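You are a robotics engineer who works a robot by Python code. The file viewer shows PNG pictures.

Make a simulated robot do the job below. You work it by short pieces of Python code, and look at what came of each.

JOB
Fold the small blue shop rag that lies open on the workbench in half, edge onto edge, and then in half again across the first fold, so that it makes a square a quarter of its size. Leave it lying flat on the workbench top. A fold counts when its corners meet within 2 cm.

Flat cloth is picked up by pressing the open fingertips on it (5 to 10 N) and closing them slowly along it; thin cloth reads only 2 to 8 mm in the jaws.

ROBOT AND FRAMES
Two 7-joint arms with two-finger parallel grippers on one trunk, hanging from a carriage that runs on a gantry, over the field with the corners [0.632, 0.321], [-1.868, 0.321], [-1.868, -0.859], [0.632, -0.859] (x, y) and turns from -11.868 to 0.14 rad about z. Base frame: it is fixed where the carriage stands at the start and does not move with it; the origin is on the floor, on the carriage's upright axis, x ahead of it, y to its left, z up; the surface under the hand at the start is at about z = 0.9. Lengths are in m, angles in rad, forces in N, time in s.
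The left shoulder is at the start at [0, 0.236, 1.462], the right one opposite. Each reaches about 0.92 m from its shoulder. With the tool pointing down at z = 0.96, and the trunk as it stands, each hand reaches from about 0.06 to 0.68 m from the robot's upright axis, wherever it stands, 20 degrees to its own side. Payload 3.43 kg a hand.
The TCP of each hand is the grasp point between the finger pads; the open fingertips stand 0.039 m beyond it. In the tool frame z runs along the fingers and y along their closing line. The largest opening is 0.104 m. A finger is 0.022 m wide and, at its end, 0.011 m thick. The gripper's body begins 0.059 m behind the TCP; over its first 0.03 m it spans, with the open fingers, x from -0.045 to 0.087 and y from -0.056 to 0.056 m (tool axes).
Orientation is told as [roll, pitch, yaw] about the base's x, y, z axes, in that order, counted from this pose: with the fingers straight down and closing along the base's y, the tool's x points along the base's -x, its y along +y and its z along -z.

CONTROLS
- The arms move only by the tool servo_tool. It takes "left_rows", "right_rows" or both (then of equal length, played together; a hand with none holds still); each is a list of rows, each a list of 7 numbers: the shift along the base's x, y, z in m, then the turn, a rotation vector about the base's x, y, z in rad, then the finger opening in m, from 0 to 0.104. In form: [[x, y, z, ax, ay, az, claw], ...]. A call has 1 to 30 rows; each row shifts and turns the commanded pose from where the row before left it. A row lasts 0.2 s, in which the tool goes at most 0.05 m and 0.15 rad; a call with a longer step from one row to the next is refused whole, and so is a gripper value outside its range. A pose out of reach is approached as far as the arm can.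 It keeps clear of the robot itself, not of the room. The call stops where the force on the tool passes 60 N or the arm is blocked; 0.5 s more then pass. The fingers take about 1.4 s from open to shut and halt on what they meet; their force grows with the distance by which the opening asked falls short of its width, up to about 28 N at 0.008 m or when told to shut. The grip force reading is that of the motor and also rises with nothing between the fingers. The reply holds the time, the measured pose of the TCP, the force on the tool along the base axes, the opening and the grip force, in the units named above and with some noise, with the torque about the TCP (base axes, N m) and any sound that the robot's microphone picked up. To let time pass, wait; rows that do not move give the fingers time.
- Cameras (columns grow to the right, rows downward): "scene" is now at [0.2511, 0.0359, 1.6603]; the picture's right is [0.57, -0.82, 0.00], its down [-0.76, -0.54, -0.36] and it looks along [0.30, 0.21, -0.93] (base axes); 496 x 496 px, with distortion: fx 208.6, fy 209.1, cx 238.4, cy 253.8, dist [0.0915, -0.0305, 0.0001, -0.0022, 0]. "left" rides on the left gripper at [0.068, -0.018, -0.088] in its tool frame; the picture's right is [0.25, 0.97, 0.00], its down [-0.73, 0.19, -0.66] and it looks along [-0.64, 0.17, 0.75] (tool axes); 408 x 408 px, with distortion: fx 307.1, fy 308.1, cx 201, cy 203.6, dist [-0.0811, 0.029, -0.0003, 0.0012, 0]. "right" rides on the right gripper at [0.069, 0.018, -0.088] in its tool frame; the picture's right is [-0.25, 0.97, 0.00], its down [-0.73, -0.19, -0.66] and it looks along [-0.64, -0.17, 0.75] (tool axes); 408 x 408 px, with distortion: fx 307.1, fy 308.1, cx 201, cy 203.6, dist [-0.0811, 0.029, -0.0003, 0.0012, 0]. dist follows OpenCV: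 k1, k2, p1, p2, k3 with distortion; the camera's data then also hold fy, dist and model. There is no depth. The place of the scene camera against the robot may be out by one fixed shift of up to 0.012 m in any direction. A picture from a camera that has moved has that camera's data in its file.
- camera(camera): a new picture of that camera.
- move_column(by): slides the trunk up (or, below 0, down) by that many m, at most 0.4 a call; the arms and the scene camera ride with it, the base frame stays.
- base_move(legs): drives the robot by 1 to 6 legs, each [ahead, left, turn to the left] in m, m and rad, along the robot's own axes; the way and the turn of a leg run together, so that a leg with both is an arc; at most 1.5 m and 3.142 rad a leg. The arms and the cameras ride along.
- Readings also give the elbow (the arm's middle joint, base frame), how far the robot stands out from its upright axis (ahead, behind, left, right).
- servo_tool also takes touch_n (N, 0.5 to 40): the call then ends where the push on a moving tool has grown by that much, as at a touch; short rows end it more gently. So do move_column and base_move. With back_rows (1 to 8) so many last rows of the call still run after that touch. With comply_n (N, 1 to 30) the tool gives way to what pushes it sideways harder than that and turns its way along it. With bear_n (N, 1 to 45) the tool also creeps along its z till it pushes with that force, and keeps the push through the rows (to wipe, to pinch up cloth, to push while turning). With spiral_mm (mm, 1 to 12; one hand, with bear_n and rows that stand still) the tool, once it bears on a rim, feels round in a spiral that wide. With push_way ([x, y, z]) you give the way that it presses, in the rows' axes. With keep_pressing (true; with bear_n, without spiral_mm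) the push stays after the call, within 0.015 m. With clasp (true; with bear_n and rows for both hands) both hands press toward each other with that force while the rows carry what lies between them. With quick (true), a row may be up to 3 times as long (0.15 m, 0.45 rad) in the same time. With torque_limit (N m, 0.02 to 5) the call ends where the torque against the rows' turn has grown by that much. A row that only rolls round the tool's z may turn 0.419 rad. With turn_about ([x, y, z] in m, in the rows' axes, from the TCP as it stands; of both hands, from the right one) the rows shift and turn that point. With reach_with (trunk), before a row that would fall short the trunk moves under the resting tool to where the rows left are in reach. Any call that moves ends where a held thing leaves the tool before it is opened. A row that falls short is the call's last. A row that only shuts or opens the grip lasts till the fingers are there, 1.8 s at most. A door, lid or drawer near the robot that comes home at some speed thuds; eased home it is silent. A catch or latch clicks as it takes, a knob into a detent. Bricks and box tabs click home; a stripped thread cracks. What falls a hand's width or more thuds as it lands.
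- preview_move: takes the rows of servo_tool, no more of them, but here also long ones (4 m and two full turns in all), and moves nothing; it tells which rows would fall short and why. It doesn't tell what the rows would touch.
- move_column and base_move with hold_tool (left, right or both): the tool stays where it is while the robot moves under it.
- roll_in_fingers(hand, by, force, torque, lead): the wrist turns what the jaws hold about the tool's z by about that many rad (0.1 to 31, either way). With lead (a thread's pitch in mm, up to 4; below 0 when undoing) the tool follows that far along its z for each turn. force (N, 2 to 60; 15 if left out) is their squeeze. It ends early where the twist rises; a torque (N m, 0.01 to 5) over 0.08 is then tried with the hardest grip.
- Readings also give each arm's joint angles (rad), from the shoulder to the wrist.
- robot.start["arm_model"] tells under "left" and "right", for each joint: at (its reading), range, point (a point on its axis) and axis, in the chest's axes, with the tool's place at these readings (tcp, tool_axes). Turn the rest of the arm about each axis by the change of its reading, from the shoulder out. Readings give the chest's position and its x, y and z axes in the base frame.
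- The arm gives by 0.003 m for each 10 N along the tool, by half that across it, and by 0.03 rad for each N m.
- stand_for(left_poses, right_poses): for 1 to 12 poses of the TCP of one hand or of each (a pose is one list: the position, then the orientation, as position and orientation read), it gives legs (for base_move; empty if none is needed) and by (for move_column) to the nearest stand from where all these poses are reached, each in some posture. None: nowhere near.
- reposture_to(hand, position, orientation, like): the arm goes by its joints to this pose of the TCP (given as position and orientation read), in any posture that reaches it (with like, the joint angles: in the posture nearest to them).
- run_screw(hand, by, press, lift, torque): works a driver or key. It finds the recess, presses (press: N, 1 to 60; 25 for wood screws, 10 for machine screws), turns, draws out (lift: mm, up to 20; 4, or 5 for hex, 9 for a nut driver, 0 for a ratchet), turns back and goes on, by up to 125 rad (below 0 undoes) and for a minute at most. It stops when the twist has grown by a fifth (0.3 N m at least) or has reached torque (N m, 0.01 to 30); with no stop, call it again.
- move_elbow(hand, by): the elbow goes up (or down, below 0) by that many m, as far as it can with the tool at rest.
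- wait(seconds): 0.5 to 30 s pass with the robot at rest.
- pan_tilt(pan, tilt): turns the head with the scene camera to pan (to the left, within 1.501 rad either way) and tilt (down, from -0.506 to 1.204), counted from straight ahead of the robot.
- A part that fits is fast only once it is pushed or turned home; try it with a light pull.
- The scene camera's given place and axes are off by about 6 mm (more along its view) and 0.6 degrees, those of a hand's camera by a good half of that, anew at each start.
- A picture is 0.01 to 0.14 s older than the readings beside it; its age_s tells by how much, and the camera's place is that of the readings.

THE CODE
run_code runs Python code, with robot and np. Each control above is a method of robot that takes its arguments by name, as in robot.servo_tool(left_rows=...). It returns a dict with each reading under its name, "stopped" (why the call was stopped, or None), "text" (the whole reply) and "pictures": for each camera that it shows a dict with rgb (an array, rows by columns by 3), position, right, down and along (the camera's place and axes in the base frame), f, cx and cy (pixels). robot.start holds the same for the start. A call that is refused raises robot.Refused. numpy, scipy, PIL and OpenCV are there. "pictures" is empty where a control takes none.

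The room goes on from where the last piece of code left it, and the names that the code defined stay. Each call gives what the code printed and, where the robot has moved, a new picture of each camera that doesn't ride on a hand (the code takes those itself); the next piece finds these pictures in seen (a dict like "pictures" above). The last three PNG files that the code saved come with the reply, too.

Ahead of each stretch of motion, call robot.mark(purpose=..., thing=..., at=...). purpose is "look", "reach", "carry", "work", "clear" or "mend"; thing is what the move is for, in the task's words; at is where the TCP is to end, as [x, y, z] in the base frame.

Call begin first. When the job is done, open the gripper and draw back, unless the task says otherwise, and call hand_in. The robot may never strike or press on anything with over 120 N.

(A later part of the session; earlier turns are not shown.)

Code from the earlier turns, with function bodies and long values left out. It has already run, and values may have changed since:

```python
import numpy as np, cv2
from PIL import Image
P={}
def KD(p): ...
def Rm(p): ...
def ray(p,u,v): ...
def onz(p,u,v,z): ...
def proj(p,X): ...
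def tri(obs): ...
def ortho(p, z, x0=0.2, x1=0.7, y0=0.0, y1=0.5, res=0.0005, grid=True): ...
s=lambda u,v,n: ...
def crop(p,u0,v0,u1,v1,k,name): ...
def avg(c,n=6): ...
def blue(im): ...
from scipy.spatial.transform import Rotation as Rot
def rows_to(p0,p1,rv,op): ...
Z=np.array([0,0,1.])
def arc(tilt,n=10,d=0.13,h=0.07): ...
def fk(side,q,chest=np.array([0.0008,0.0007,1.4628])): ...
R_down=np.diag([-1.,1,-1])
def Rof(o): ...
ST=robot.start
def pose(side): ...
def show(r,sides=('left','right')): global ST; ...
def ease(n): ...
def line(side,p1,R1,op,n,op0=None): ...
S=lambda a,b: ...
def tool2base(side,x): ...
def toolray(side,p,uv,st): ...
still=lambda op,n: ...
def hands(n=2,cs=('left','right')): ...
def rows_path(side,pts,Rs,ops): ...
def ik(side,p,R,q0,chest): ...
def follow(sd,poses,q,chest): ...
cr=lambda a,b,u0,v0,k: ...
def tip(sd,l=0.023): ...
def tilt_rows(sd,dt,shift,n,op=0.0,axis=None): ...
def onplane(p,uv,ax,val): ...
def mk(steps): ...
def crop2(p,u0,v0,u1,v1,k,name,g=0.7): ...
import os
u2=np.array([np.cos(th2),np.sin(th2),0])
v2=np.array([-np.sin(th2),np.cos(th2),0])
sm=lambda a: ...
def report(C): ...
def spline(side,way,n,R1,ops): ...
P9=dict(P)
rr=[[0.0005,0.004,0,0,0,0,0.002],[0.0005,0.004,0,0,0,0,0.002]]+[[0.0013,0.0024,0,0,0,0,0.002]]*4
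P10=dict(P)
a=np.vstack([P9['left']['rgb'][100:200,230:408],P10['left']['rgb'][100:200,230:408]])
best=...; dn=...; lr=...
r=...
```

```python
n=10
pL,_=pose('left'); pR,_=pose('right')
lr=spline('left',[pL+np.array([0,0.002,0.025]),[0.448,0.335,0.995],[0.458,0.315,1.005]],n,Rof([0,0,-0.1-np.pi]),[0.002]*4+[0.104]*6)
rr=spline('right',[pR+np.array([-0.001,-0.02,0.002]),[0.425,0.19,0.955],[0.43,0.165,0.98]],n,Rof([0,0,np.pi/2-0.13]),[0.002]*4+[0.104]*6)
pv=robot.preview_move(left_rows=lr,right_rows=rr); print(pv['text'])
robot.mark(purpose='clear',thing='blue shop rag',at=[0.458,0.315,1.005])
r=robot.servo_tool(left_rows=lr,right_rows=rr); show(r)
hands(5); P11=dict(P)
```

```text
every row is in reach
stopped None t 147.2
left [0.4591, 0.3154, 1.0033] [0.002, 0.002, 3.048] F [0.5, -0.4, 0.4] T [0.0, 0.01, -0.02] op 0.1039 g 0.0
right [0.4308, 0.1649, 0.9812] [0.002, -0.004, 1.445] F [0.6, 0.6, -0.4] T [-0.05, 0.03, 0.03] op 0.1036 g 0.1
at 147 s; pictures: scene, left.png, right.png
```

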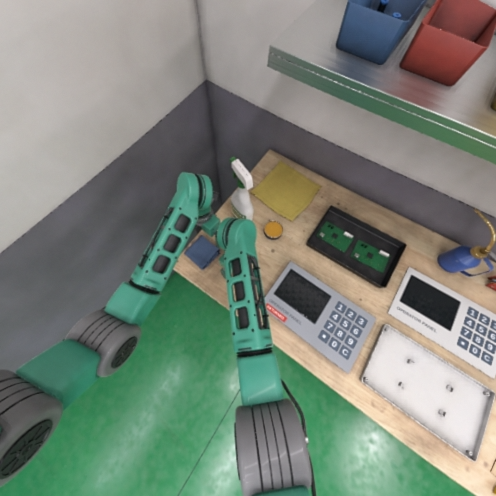

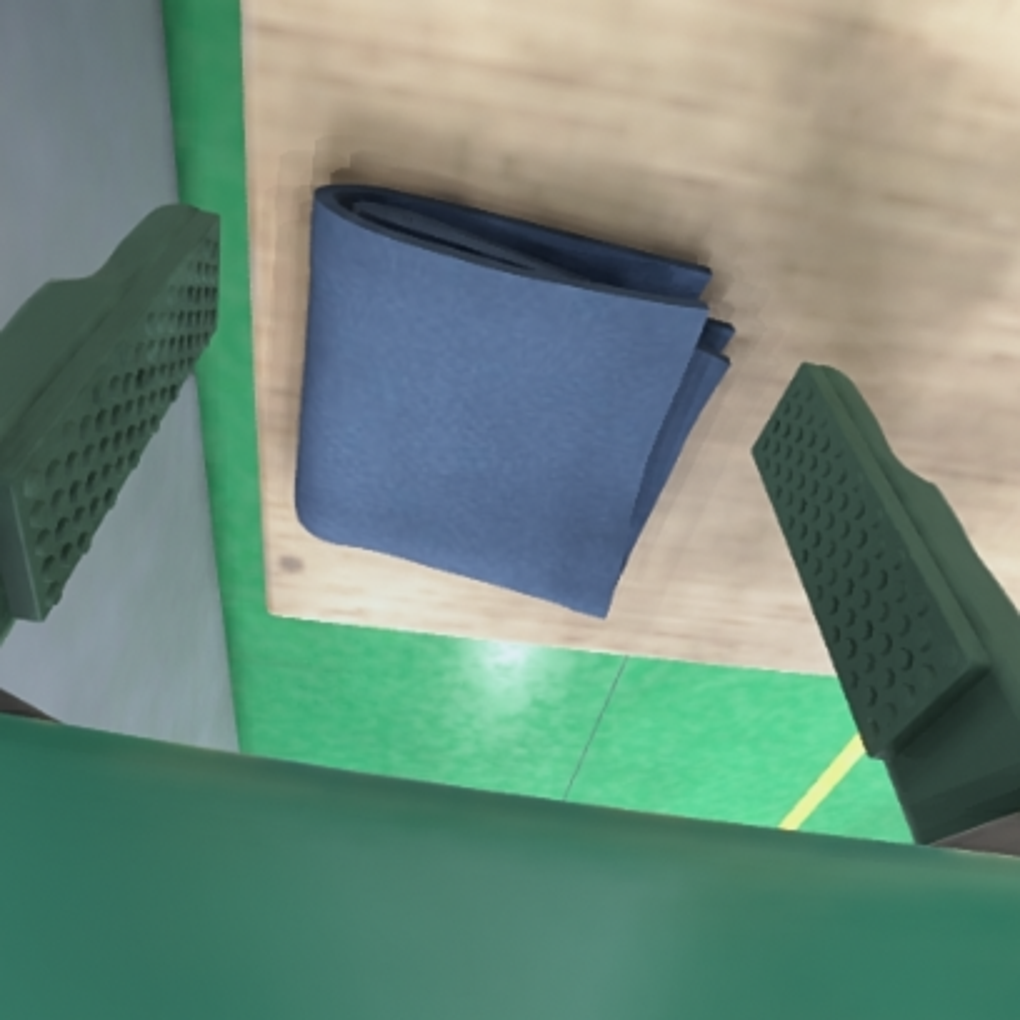

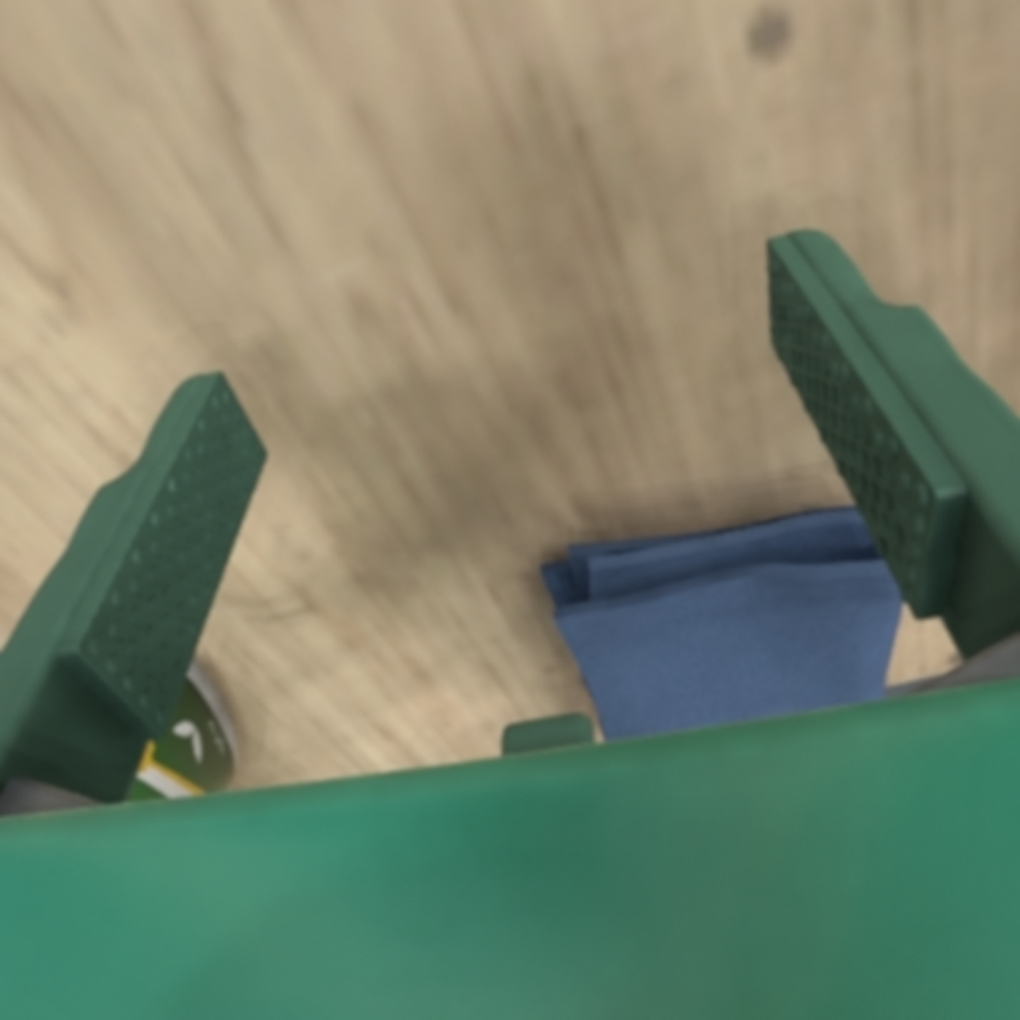

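```python
crop2(P11['left'],255,90,315,165,14,'a.png',0.7)
crop2(P11['right'],205,205,265,260,16,'b.png',0.7)
```

```text
at 147 s; pictures: a.png, b.png
```

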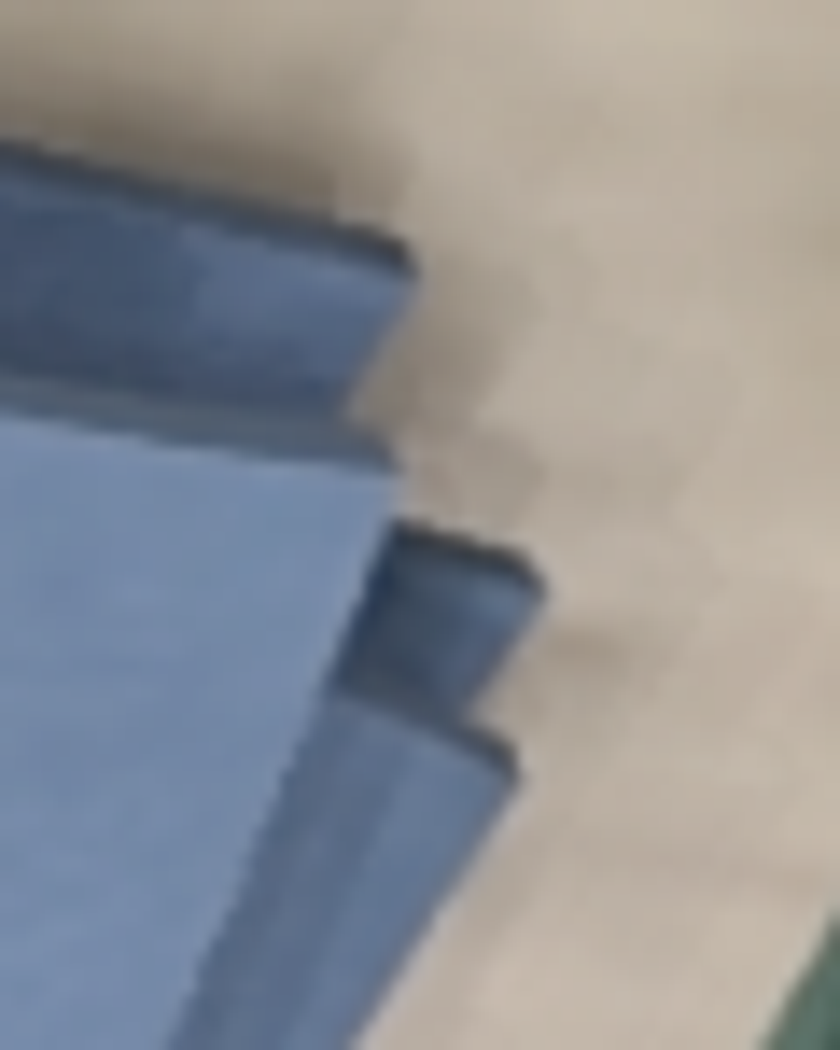

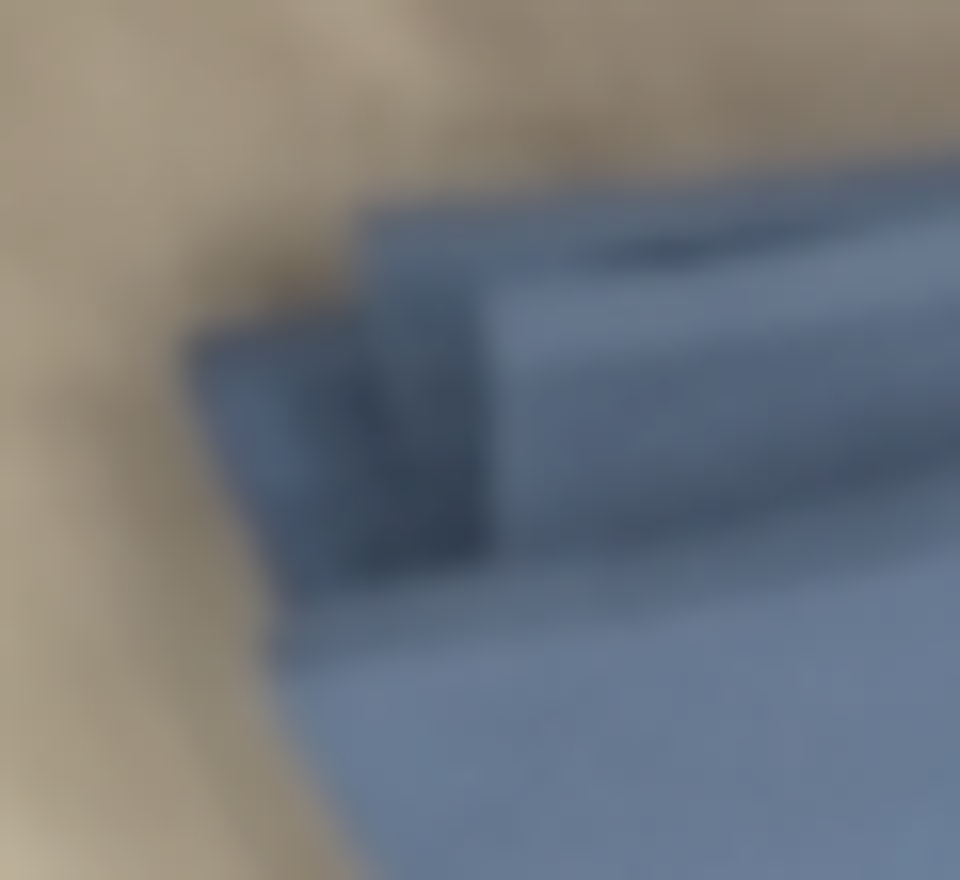

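```python
cl={1:(422,280),2:(552,595),3:(525,780),4:(405,475)}; crr={1:(180,375),2:(352,260),3:(482,355),4:(262,685)}
T={k:tri([(P11['left'],*cr(*cl[k],255,90,14)),(P11['right'],*cr(*crr[k],205,205,16))]) for k in cl}
print([T[k][1] for k in T]); report({k:T[k][0] for k in T})
report({k:onz(P11['left'],*cr(*cl[k],255,90,14),z) for k,z in zip((1,2,3,4),(0.9048,0.9095,0.9145,0.922))})
print([onz(P11['left'],*S(606,618),z).round(4) for z in (0.93,0.935,0.94,0.945)])
x4=T[4][0]
for uv in [(314,195),(330,215),(400,245),(500,272),(600,293),(707,309)]:
    o,d=ray(P11['left'],*S(*uv)); uu=np.array([np.cos(-0.1),np.sin(-0.1),0]); print(uv,(o+d*((x4-o)@uu)/(d@uu)).round(4))
P11['scene']=avg('scene',8); Image.fromarray(ortho(P11['scene'],0.915,0.3,0.5,0.17,0.42,0.0003)).save('c.png')
Image.fromarray(ortho(P11['left'],0.915,0.3,0.5,0.17,0.42,0.0003)).save('a.png')
```

```text
[[0.0002, 0.0002], [0.0, 0.0], [0.0003, 0.0003], [0.0001, 0.0001]]
1 [0.4565 0.2589 0.9067]
2 [0.445  0.2496 0.9121]
3 [0.4395 0.2505 0.9194]
4 [0.4545 0.2627 0.9234]
{'12': (14.8, 15.7), '13': (19.0, 22.8), '14': (4.3, 17.3), '23': (5.6, 9.2), '24': (16.2, 19.7), '34': (19.3, 19.8)}
1 [0.4559 0.2581 0.9048]
2 [0.4438 0.2485 0.9095]
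3 [0.4366 0.2485 0.9145]
4 [0.454  0.2621 0.922 ]
{'12': (15.5, 16.2), '13': (21.6, 23.6), '14': (4.4, 17.8), '23': (7.1, 8.7), '24': (17.0, 21.1), '34': (22.0, 23.3)}
[array([0.3501, 0.2624, 0.93  ]), array([0.3556, 0.2643, 0.935 ]), array([0.3612, 0.2662, 0.94  ]), array([0.3667, 0.2682, 0.945 ])]
(314, 195) [0.4641 0.3577 0.9155]
(330, 215) [0.4635 0.3525 0.9247]
(400, 245) [0.4619 0.3363 0.9316]
(500, 272) [0.4597 0.3142 0.9327]
(600, 293) [0.4574 0.291  0.9303]
(707, 309) [0.4546 0.2632 0.9233]
at 147 s; pictures: c.png, a.png
```

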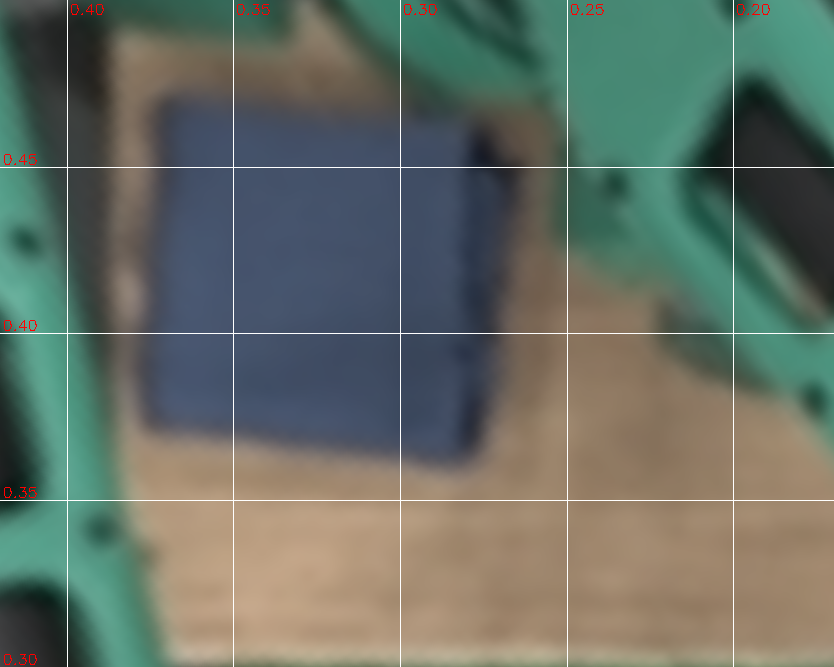

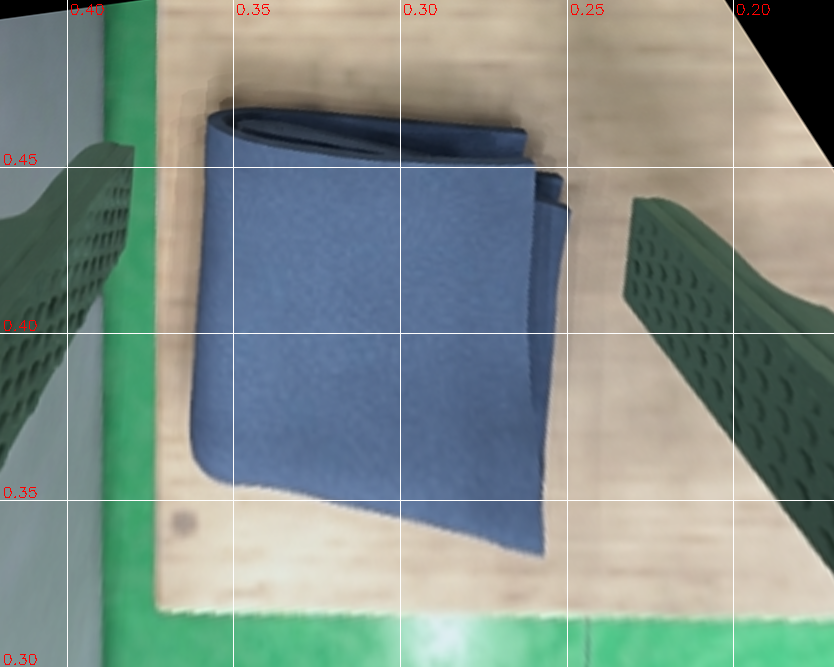

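```python
# calibration of right camera against its own closed fingertip
st10={'right_position':[0.4252,0.2447,0.9284],'right_orientation':[-0.149,-0.001,1.437]}
o,d=toolray('right',P10['right'],S(475,360),st10); print([(o+d*(z-o[2])/d[2]).round(4).tolist() for z in (0.018,0.020,0.022,0.024)])
st10l={'left_position':[0.4395,0.3733,0.929],'left_orientation':[0.103,0.009,3.061]}
o,d=toolray('left',P10['left'],S(534,345),st10l); print([(o+d*(z-o[2])/d[2]).round(4).tolist() for z in (0.018,0.020,0.022,0.024)])
def tcp_for(tp,R,l=0.022): return np.array(tp,float)-R.as_matrix()@R_down@np.array([0,0,l])
n=12
for leanR,leanL in [(0.3,0.4),(0.3,0.55),(0.45,0.55),(0.45,0.7),(0.6,0.7)]:
    RRc=Rot.from_rotvec(-v2*leanR)*Rof([0,0,np.pi/2-0.16]); RLc=Rot.from_rotvec(-u2*leanL)*Rof([0,0,-0.12-np.pi])
    lr=spline('left',[tcp_for([0.48,0.30,0.955],RLc)],n,RLc,[0.002]*n)
    rr=spline('right',[tcp_for([0.428,0.21,0.945],RRc),tcp_for([0.43,0.2455,0.932],RRc)],n,RRc,[0.002]*n)
    exl=[[0,0,0,0,0,0,0.002],[-0.002,-0.032,-0.047,0,0,0,0.002],[-0.02,0,0,0,0,0,0.002]]; exr=[[0,0,-0.022,0,0,0,0.002]]+still(0.002,2)
    print(leanR,leanL,robot.preview_move(left_rows=lr+exl,right_rows=rr+exr)['text'])
```

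```text
[[0.009, -0.0026, 0.018], [0.0079, -0.003, 0.02], [0.0068, -0.0033, 0.022], [0.0057, -0.0037, 0.024]]
[[0.014, 0.004, 0.018], [0.0129, 0.0043, 0.02], [0.0119, 0.0047, 0.022], [0.0108, 0.0051, 0.024]]
0.3 0.4 left hand would fall short: row 14, 15 (row 14: the arm would meet the other arm; short by 0.034 m and 0.0 rad; another posture of the arm reaches the last pose; with reach_with the robot looks for a place from which the rows are in reach)
0.3 0.55 left hand would fall short: row 14 (row 14: joint 5 at its end (1 is at the shoulder); short by 0.005 m and 0.0 rad; another posture of the arm reaches the last pose; with reach_with the robot looks for a place from which the rows are in reach)
0.45 0.55 left hand would fall short: row 14, 15 (row 14: the arm would meet the other arm; short by 0.035 m and 0.0 rad; another posture of the arm reaches the last pose; with reach_with the robot looks for a place from which the rows are in reach)
0.45 0.7 left hand would fall short: row 14, 15 (row 14: joint 5 at its end (1 is at the shoulder); short by 0.042 m and 0.0 rad; another posture of the arm reaches the last pose; with reach_with the robot looks for a place from which the rows are in reach)
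0.6 0.7 left hand would fall short: row 14, 15 (row 14: joint 5 at its end (1 is at the shoulder); short by 0.042 m and 0.0 rad; another posture of the arm reaches the last pose; with reach_with the robot looks for a place from which the rows are in reach)
at 147 s; pictures: scene
```

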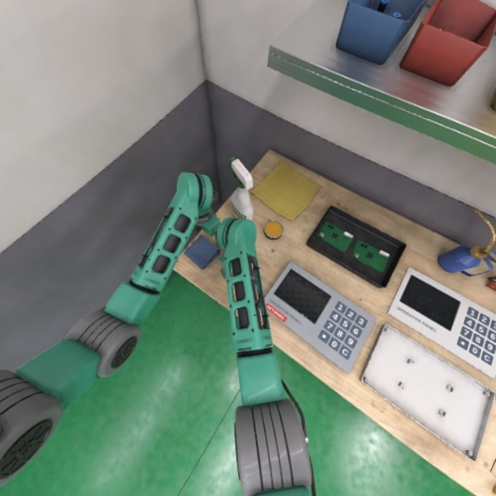

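```python
psi=0.33; dd=np.array([np.cos(psi),np.sin(psi),0]); ww=np.array([-np.sin(psi),np.cos(psi),0])
RLs=Rot.from_rotvec(ww*0.075)*Rof([0,0,np.pi/2+psi])
op=0.050
Ac=np.array([0.412,0.262,0]); cen=Ac+dd*op/2-ww*0.011; print(cen)
hov=tcp_for(cen+Z*0.946,RLs,0.031)
n=13
pL,_=pose('left')
lr=spline('left',[pL*0.6+hov*0.4+Z*0.008,hov],n,RLs,[op]*n)
rr=line('right',[0.39,0.02,1.05],Rof([0,0,1.47]),0.104,9)+still(0.104,n-9)
pv=robot.preview_move(left_rows=lr+[[0,0,-0.042,0,0,0,op]],right_rows=rr+still(0.104,1)); print(pv['text'])
if pv['text'].startswith('every row'):
    robot.mark(purpose='mend',thing='blue shop rag',at=[float(x) for x in hov])
    r=robot.servo_tool(left_rows=lr,right_rows=rr); show(r); print(tip('left',0.031))
    hands(4); P12=dict(P)
```

```text
[0.43921553 0.25969461 0.        ]
every row is in reach
stopped None t 150.3
left [0.4405, 0.2607, 0.9766] [0.073, -0.002, 1.895] F [0.2, 0.4, -0.4] T [0.02, -0.01, -0.02] op 0.0503 g 0.1
right [0.3904, 0.0198, 1.0497] [-0.002, 0.002, 1.471] F [0.2, -0.3, 0.0] T [0.01, -0.03, 0.0] op 0.1036 g 0.0
[0.4383371  0.26003837 0.94568262]
at 150 s; pictures: scene, left.png, right.png
```

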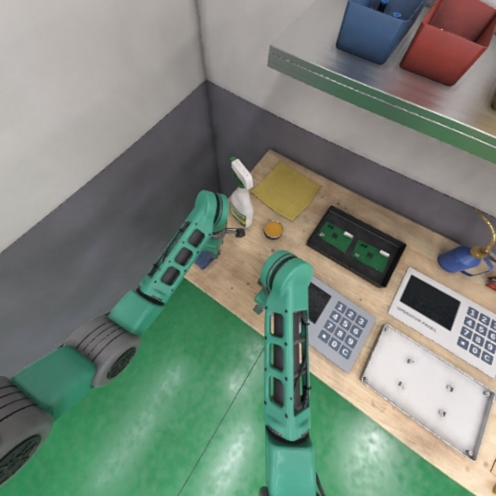

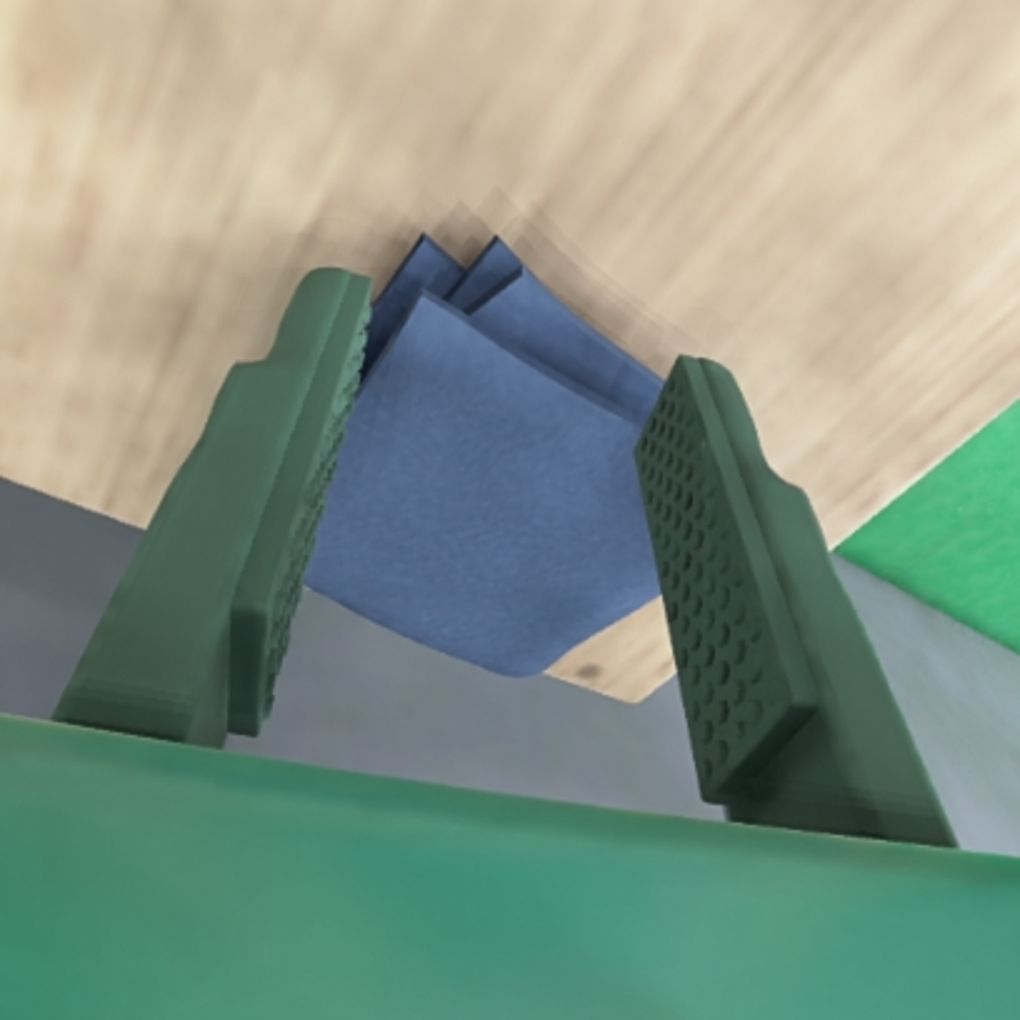

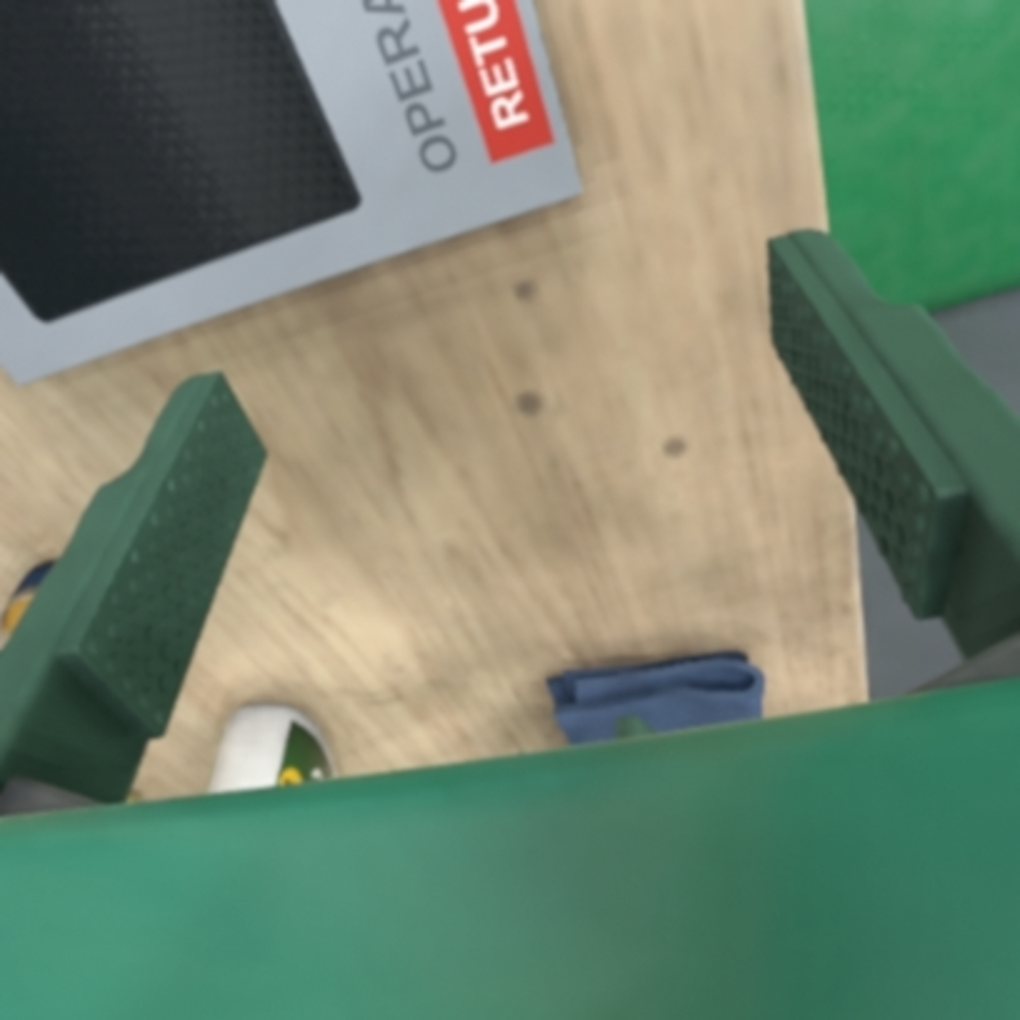

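```python
crop2(P12['left'],140,80,280,185,8,'a.png',0.7)
c12={1:S(424,237),2:S(497,240),3:S(523,275),4:S(421,297)}
T2={k:tri([(P11['left'],*cr(*cl[k],255,90,14)),(P12['left'],*c12[k])]) for k in cl}
print([T2[k][1] for k in T2]); report({k:T2[k][0] for k in T2})
report({k:onz(P12['left'],*c12[k],z) for k,z in zip((1,2,3,4),(0.9047,0.910,0.9172,0.9215))})
print('inner edge',[onz(P12['left'],*S(*q),0.918).round(4).tolist() for q in [(580,328),(620,358),(660,386)]])
print('top edge',[onz(P12['left'],*S(*q),0.924).round(4).tolist() for q in [(520,363),(580,400),(630,425)]])
print('far edge1',onz(P12['left'],*S(374,305),0.9047).round(4),'far edge4',onz(P12['left'],*S(365,380),0.925).round(4))
for nm,q in dict(A_deep=(634,457),A_out=(683,354),B_out=(372,279)).items():
    o,d=toolray('left',P12['left'],S(*q),ST); x=o+d*(0.031-o[2])/d[2]; print(nm,x.round(4),tool2base('left',x).round(4))
print('B_deep',tool2base('left',[-0.0115,-0.025,0.031]).round(4))
```

```text
[[0.001, 0.001], [0.001, 0.001], [0.0012, 0.0012], [0.0011, 0.0011]]
1 [0.4555 0.2588 0.9064]
2 [0.4438 0.2497 0.912 ]
3 [0.4377 0.2506 0.9192]
4 [0.4537 0.263  0.9241]
{'12': (14.9, 15.9), '13': (19.6, 23.4), '14': (4.5, 18.3), '23': (6.2, 9.5), '24': (16.6, 20.6), '34': (20.2, 20.8)}
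1 [0.4542 0.2598 0.9047]
2 [0.4422 0.2506 0.91  ]
3 [0.4358 0.2517 0.9172]
4 [0.452  0.2646 0.9215]
{'12': (15.1, 16.0), '13': (20.1, 23.7), '14': (5.3, 17.6), '23': (6.5, 9.7), '24': (17.0, 20.5), '34': (20.7, 21.1)}
inner edge [[0.419, 0.255, 0.918], [0.407, 0.2562, 0.918], [0.3945, 0.2572, 0.918]]
top edge [[0.4276, 0.2659, 0.924], [0.4111, 0.2668, 0.924], [0.3973, 0.2663, 0.924]]
far edge1 [0.456  0.2791 0.9047] far edge4 [0.4536 0.2853 0.925 ]
A_deep [-0.0106  0.0296  0.031 ] [0.4069 0.2607 0.9479]
A_out [0.0127 0.0298 0.031 ] [0.4142 0.2385 0.9478]
B_out [ 0.0126 -0.0247  0.031 ] [0.4657 0.2559 0.9439]
B_deep [0.4583 0.2789 0.9439]
at 150 s; pictures: a.png
```

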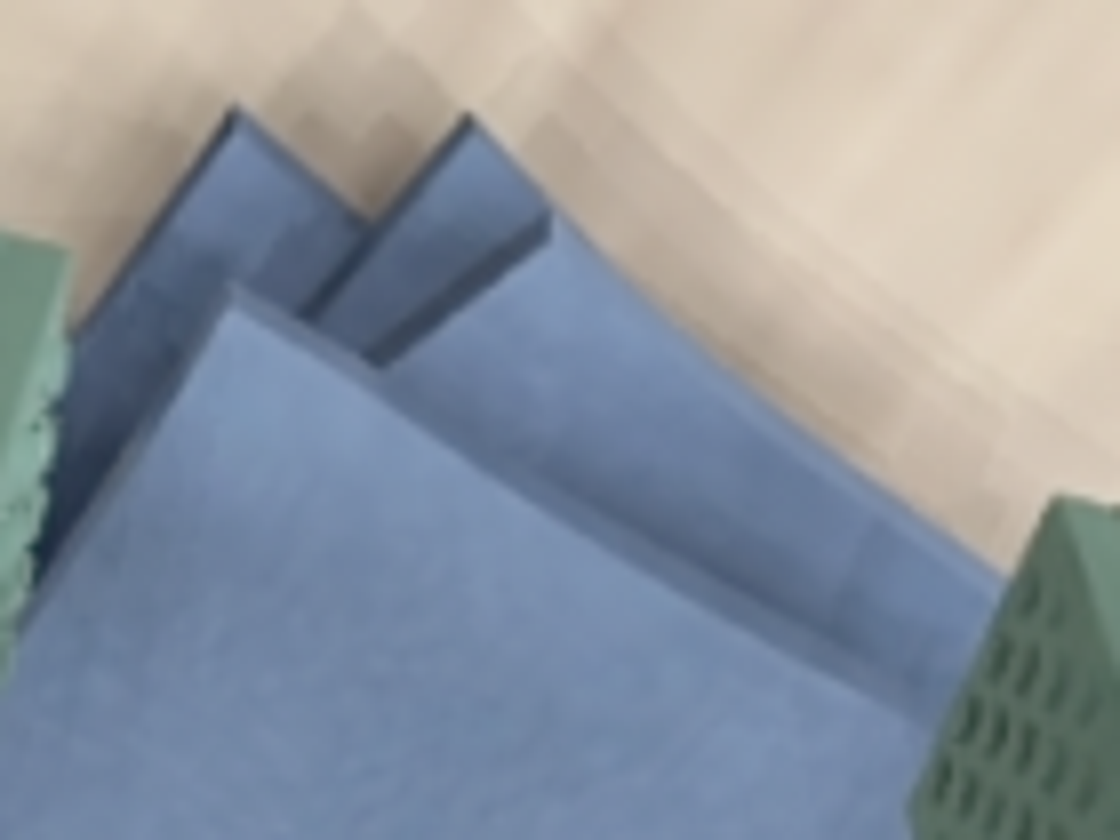

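```python
tg=tcp_for([0.4403,0.2605,0.9085],RLs,0.031)
robot.mark(purpose='mend',thing='blue shop rag',at=[float(x) for x in tg-Z*0.005])
pL,_=pose('left')
rows=spline('left',[np.r_[tg[:2],pL[2]-0.012],tg],6,RLs,[op]*6)
r=robot.servo_tool(left_rows=rows); show(r,['left']); print(tip('left',0.031))
r=robot.servo_tool(left_rows=still(op,4),bear_n=4); show(r,['left']); print(tip('left',0.031))
hands(1,['left']); P13=dict(P)
```

```text
stopped None t 152.0
left [0.442, 0.2625, 0.9395] [0.082, -0.002, 1.907] F [0.3, 0.2, 0.4] T [-0.03, 0.01, -0.01] op 0.0503 g 0.1
[0.43958262 0.26172065 0.90860423]
stopped None t 153.1
left [0.4419, 0.262, 0.9346] [0.082, 0.0, 1.907] F [-0.6, 0.6, 0.6] T [-0.01, 0.0, 0.0] op 0.0503 g 0.0
[0.43950301 0.26116232 0.90370416]
at 153 s; pictures: scene, left.png
```

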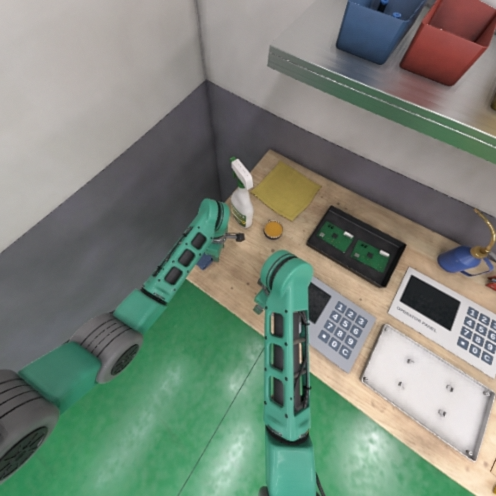

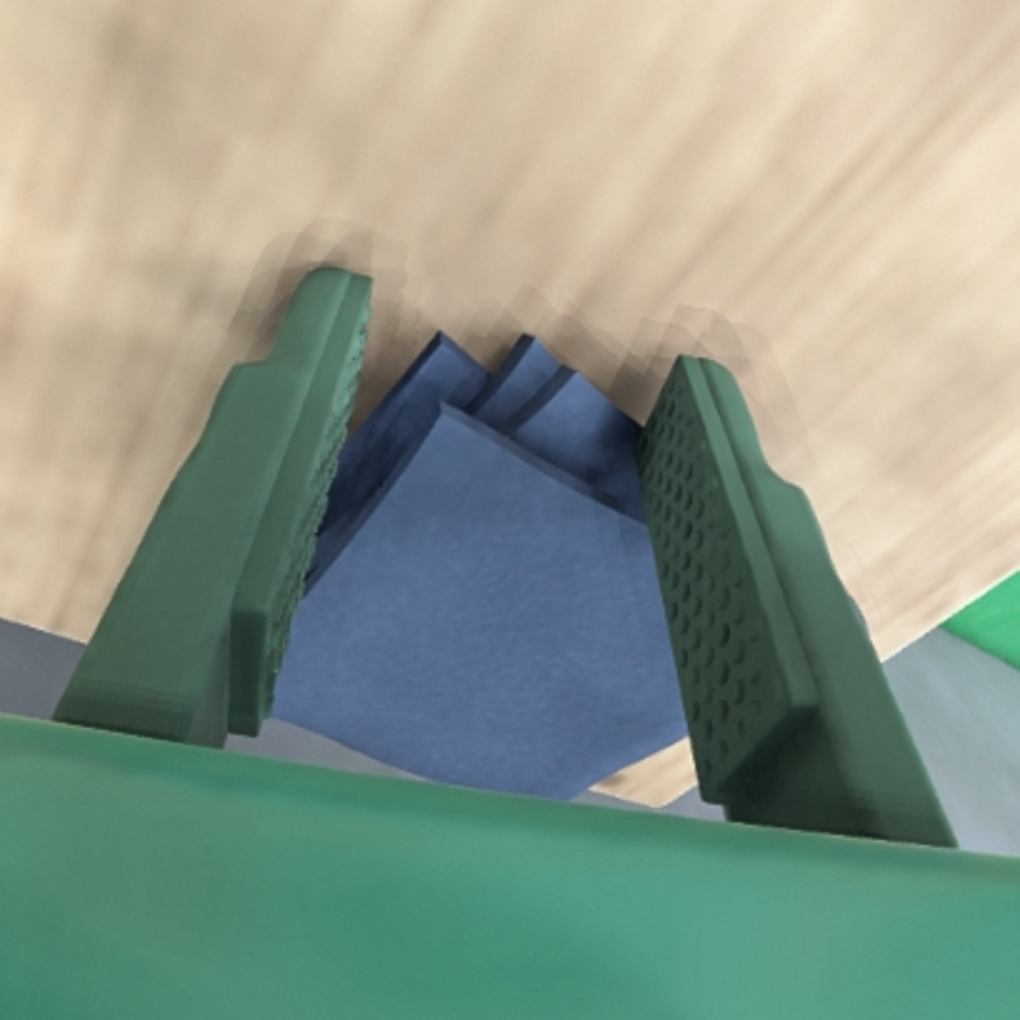

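```python
robot.mark(purpose='mend',thing='blue shop rag',at=[0.4417,0.262,0.931])
rows=still(0.05,3)+[[0,0,-0.0008,0,0,0,o] for o in (0.0455,0.041,0.0365)]
r=robot.servo_tool(left_rows=rows,bear_n=4); show(r,['left']); print(tip('left',0.0285))
hands(1); P14=dict(P)
crop2(P['right'],200,235,340,305,8,'a.png',0.8)
```

```text
stopped None t 164.5
left [0.4425, 0.261, 0.9313] [0.082, 0.002, 1.906] F [-0.7, -0.3, 4.7] T [0.02, 0.12, 0.0] op 0.0366 g 0.2
[0.44031423 0.26017843 0.90289582]
at 165 s; pictures: scene, left.png, right.png, a.png
```

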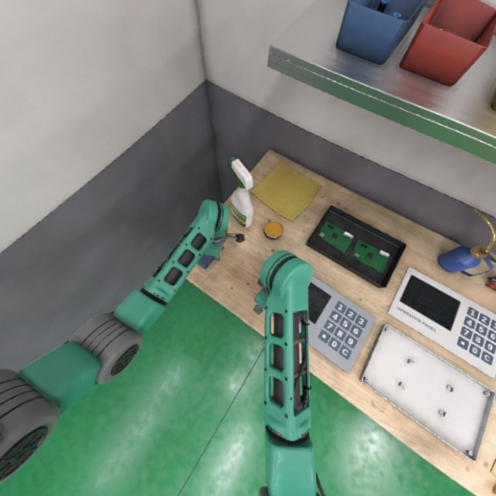

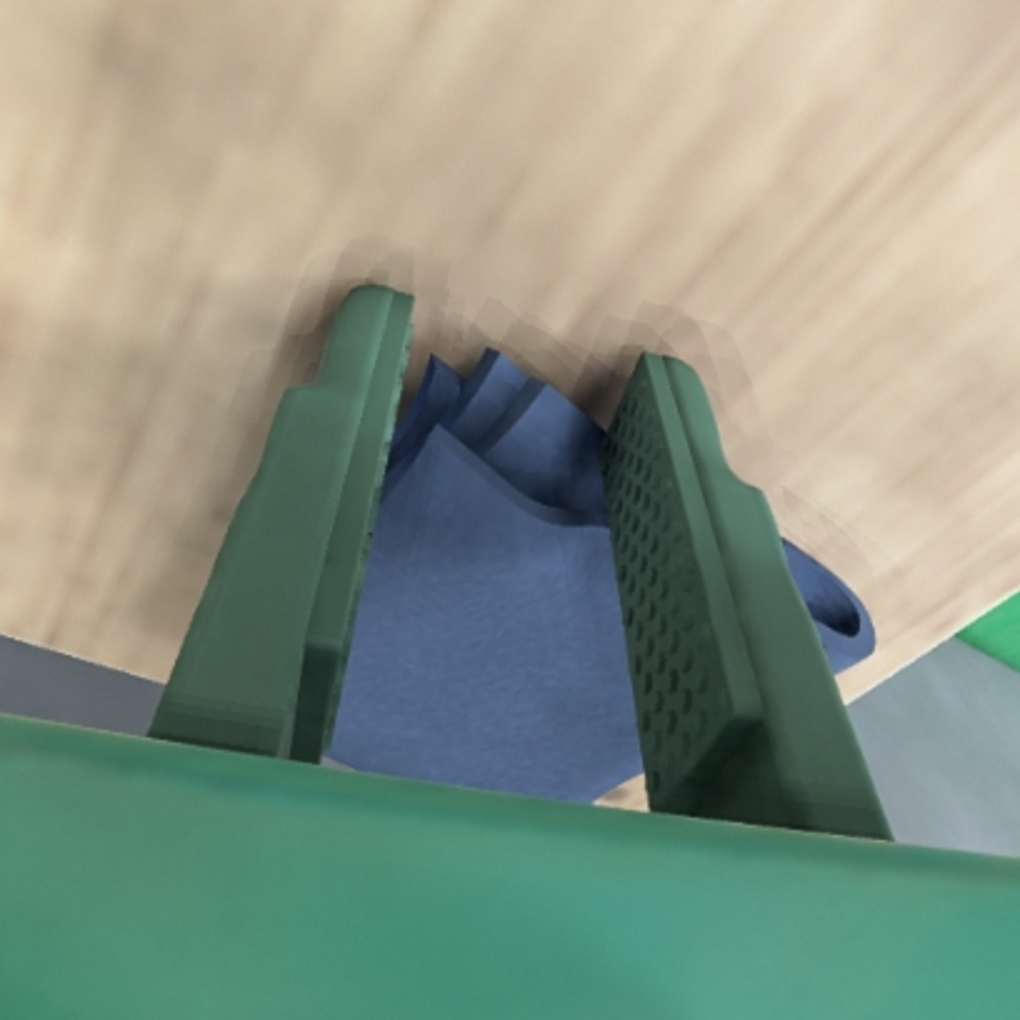

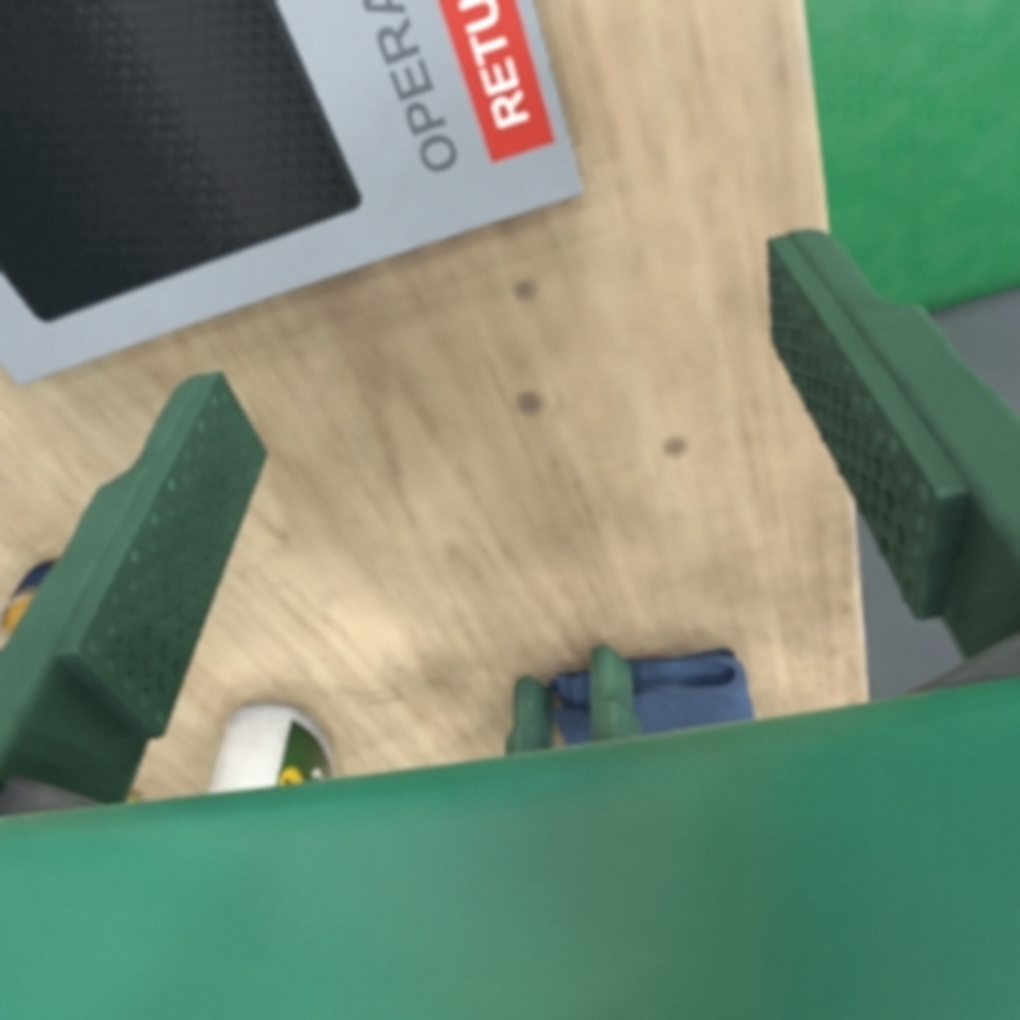

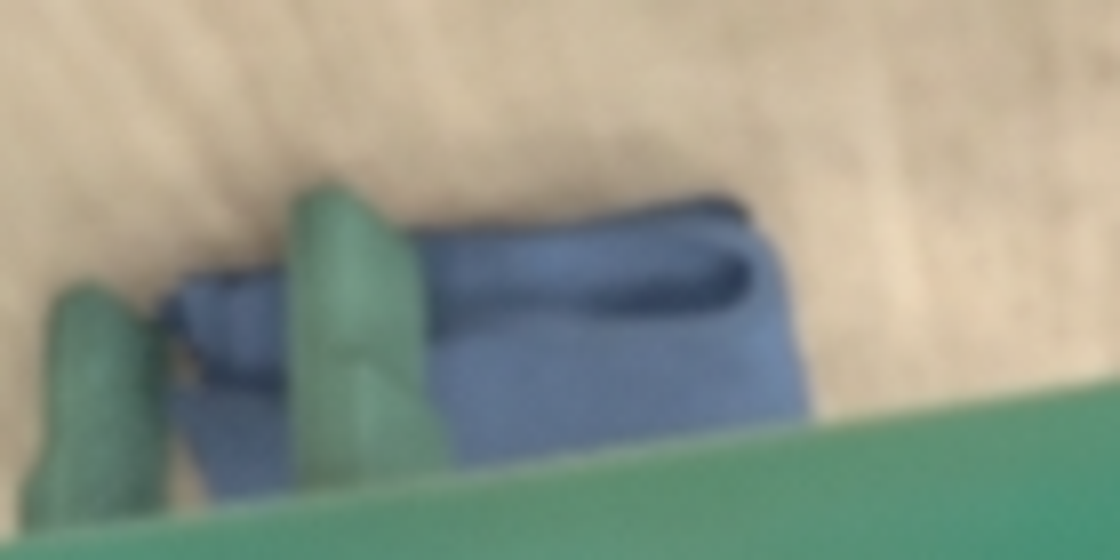

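```python
robot.mark(purpose='clear',thing='blue shop rag',at=[0.446,0.258,0.985])
st=[(0.0005,0.003,0.0365),(0.002,0.005,0.040),(0.001,0.009,0.044),(0,0.013,0.048),(0,0.013,0.052),(0,0.009,0.052)]
rows=[[float(x) for x in list(dd*a+Z*b)]+[0,0,0,o] for a,b,o in st]
r=robot.servo_tool(left_rows=rows); show(r,['left'])
hands(4); P15=dict(P)
crop2(P['left'],140,70,280,175,8,'a.png',0.7); crop2(P['right'],200,235,340,305,8,'b.png',0.8)
os.remove('right.png')
```

```text
stopped None t 166.2
left [0.4447, 0.2632, 0.982] [0.076, 0.0, 1.908] F [1.0, -0.1, -0.4] T [-0.02, -0.04, -0.02] op 0.0523 g 0.0
at 166 s; pictures: scene, left.png, a.png, b.png
```

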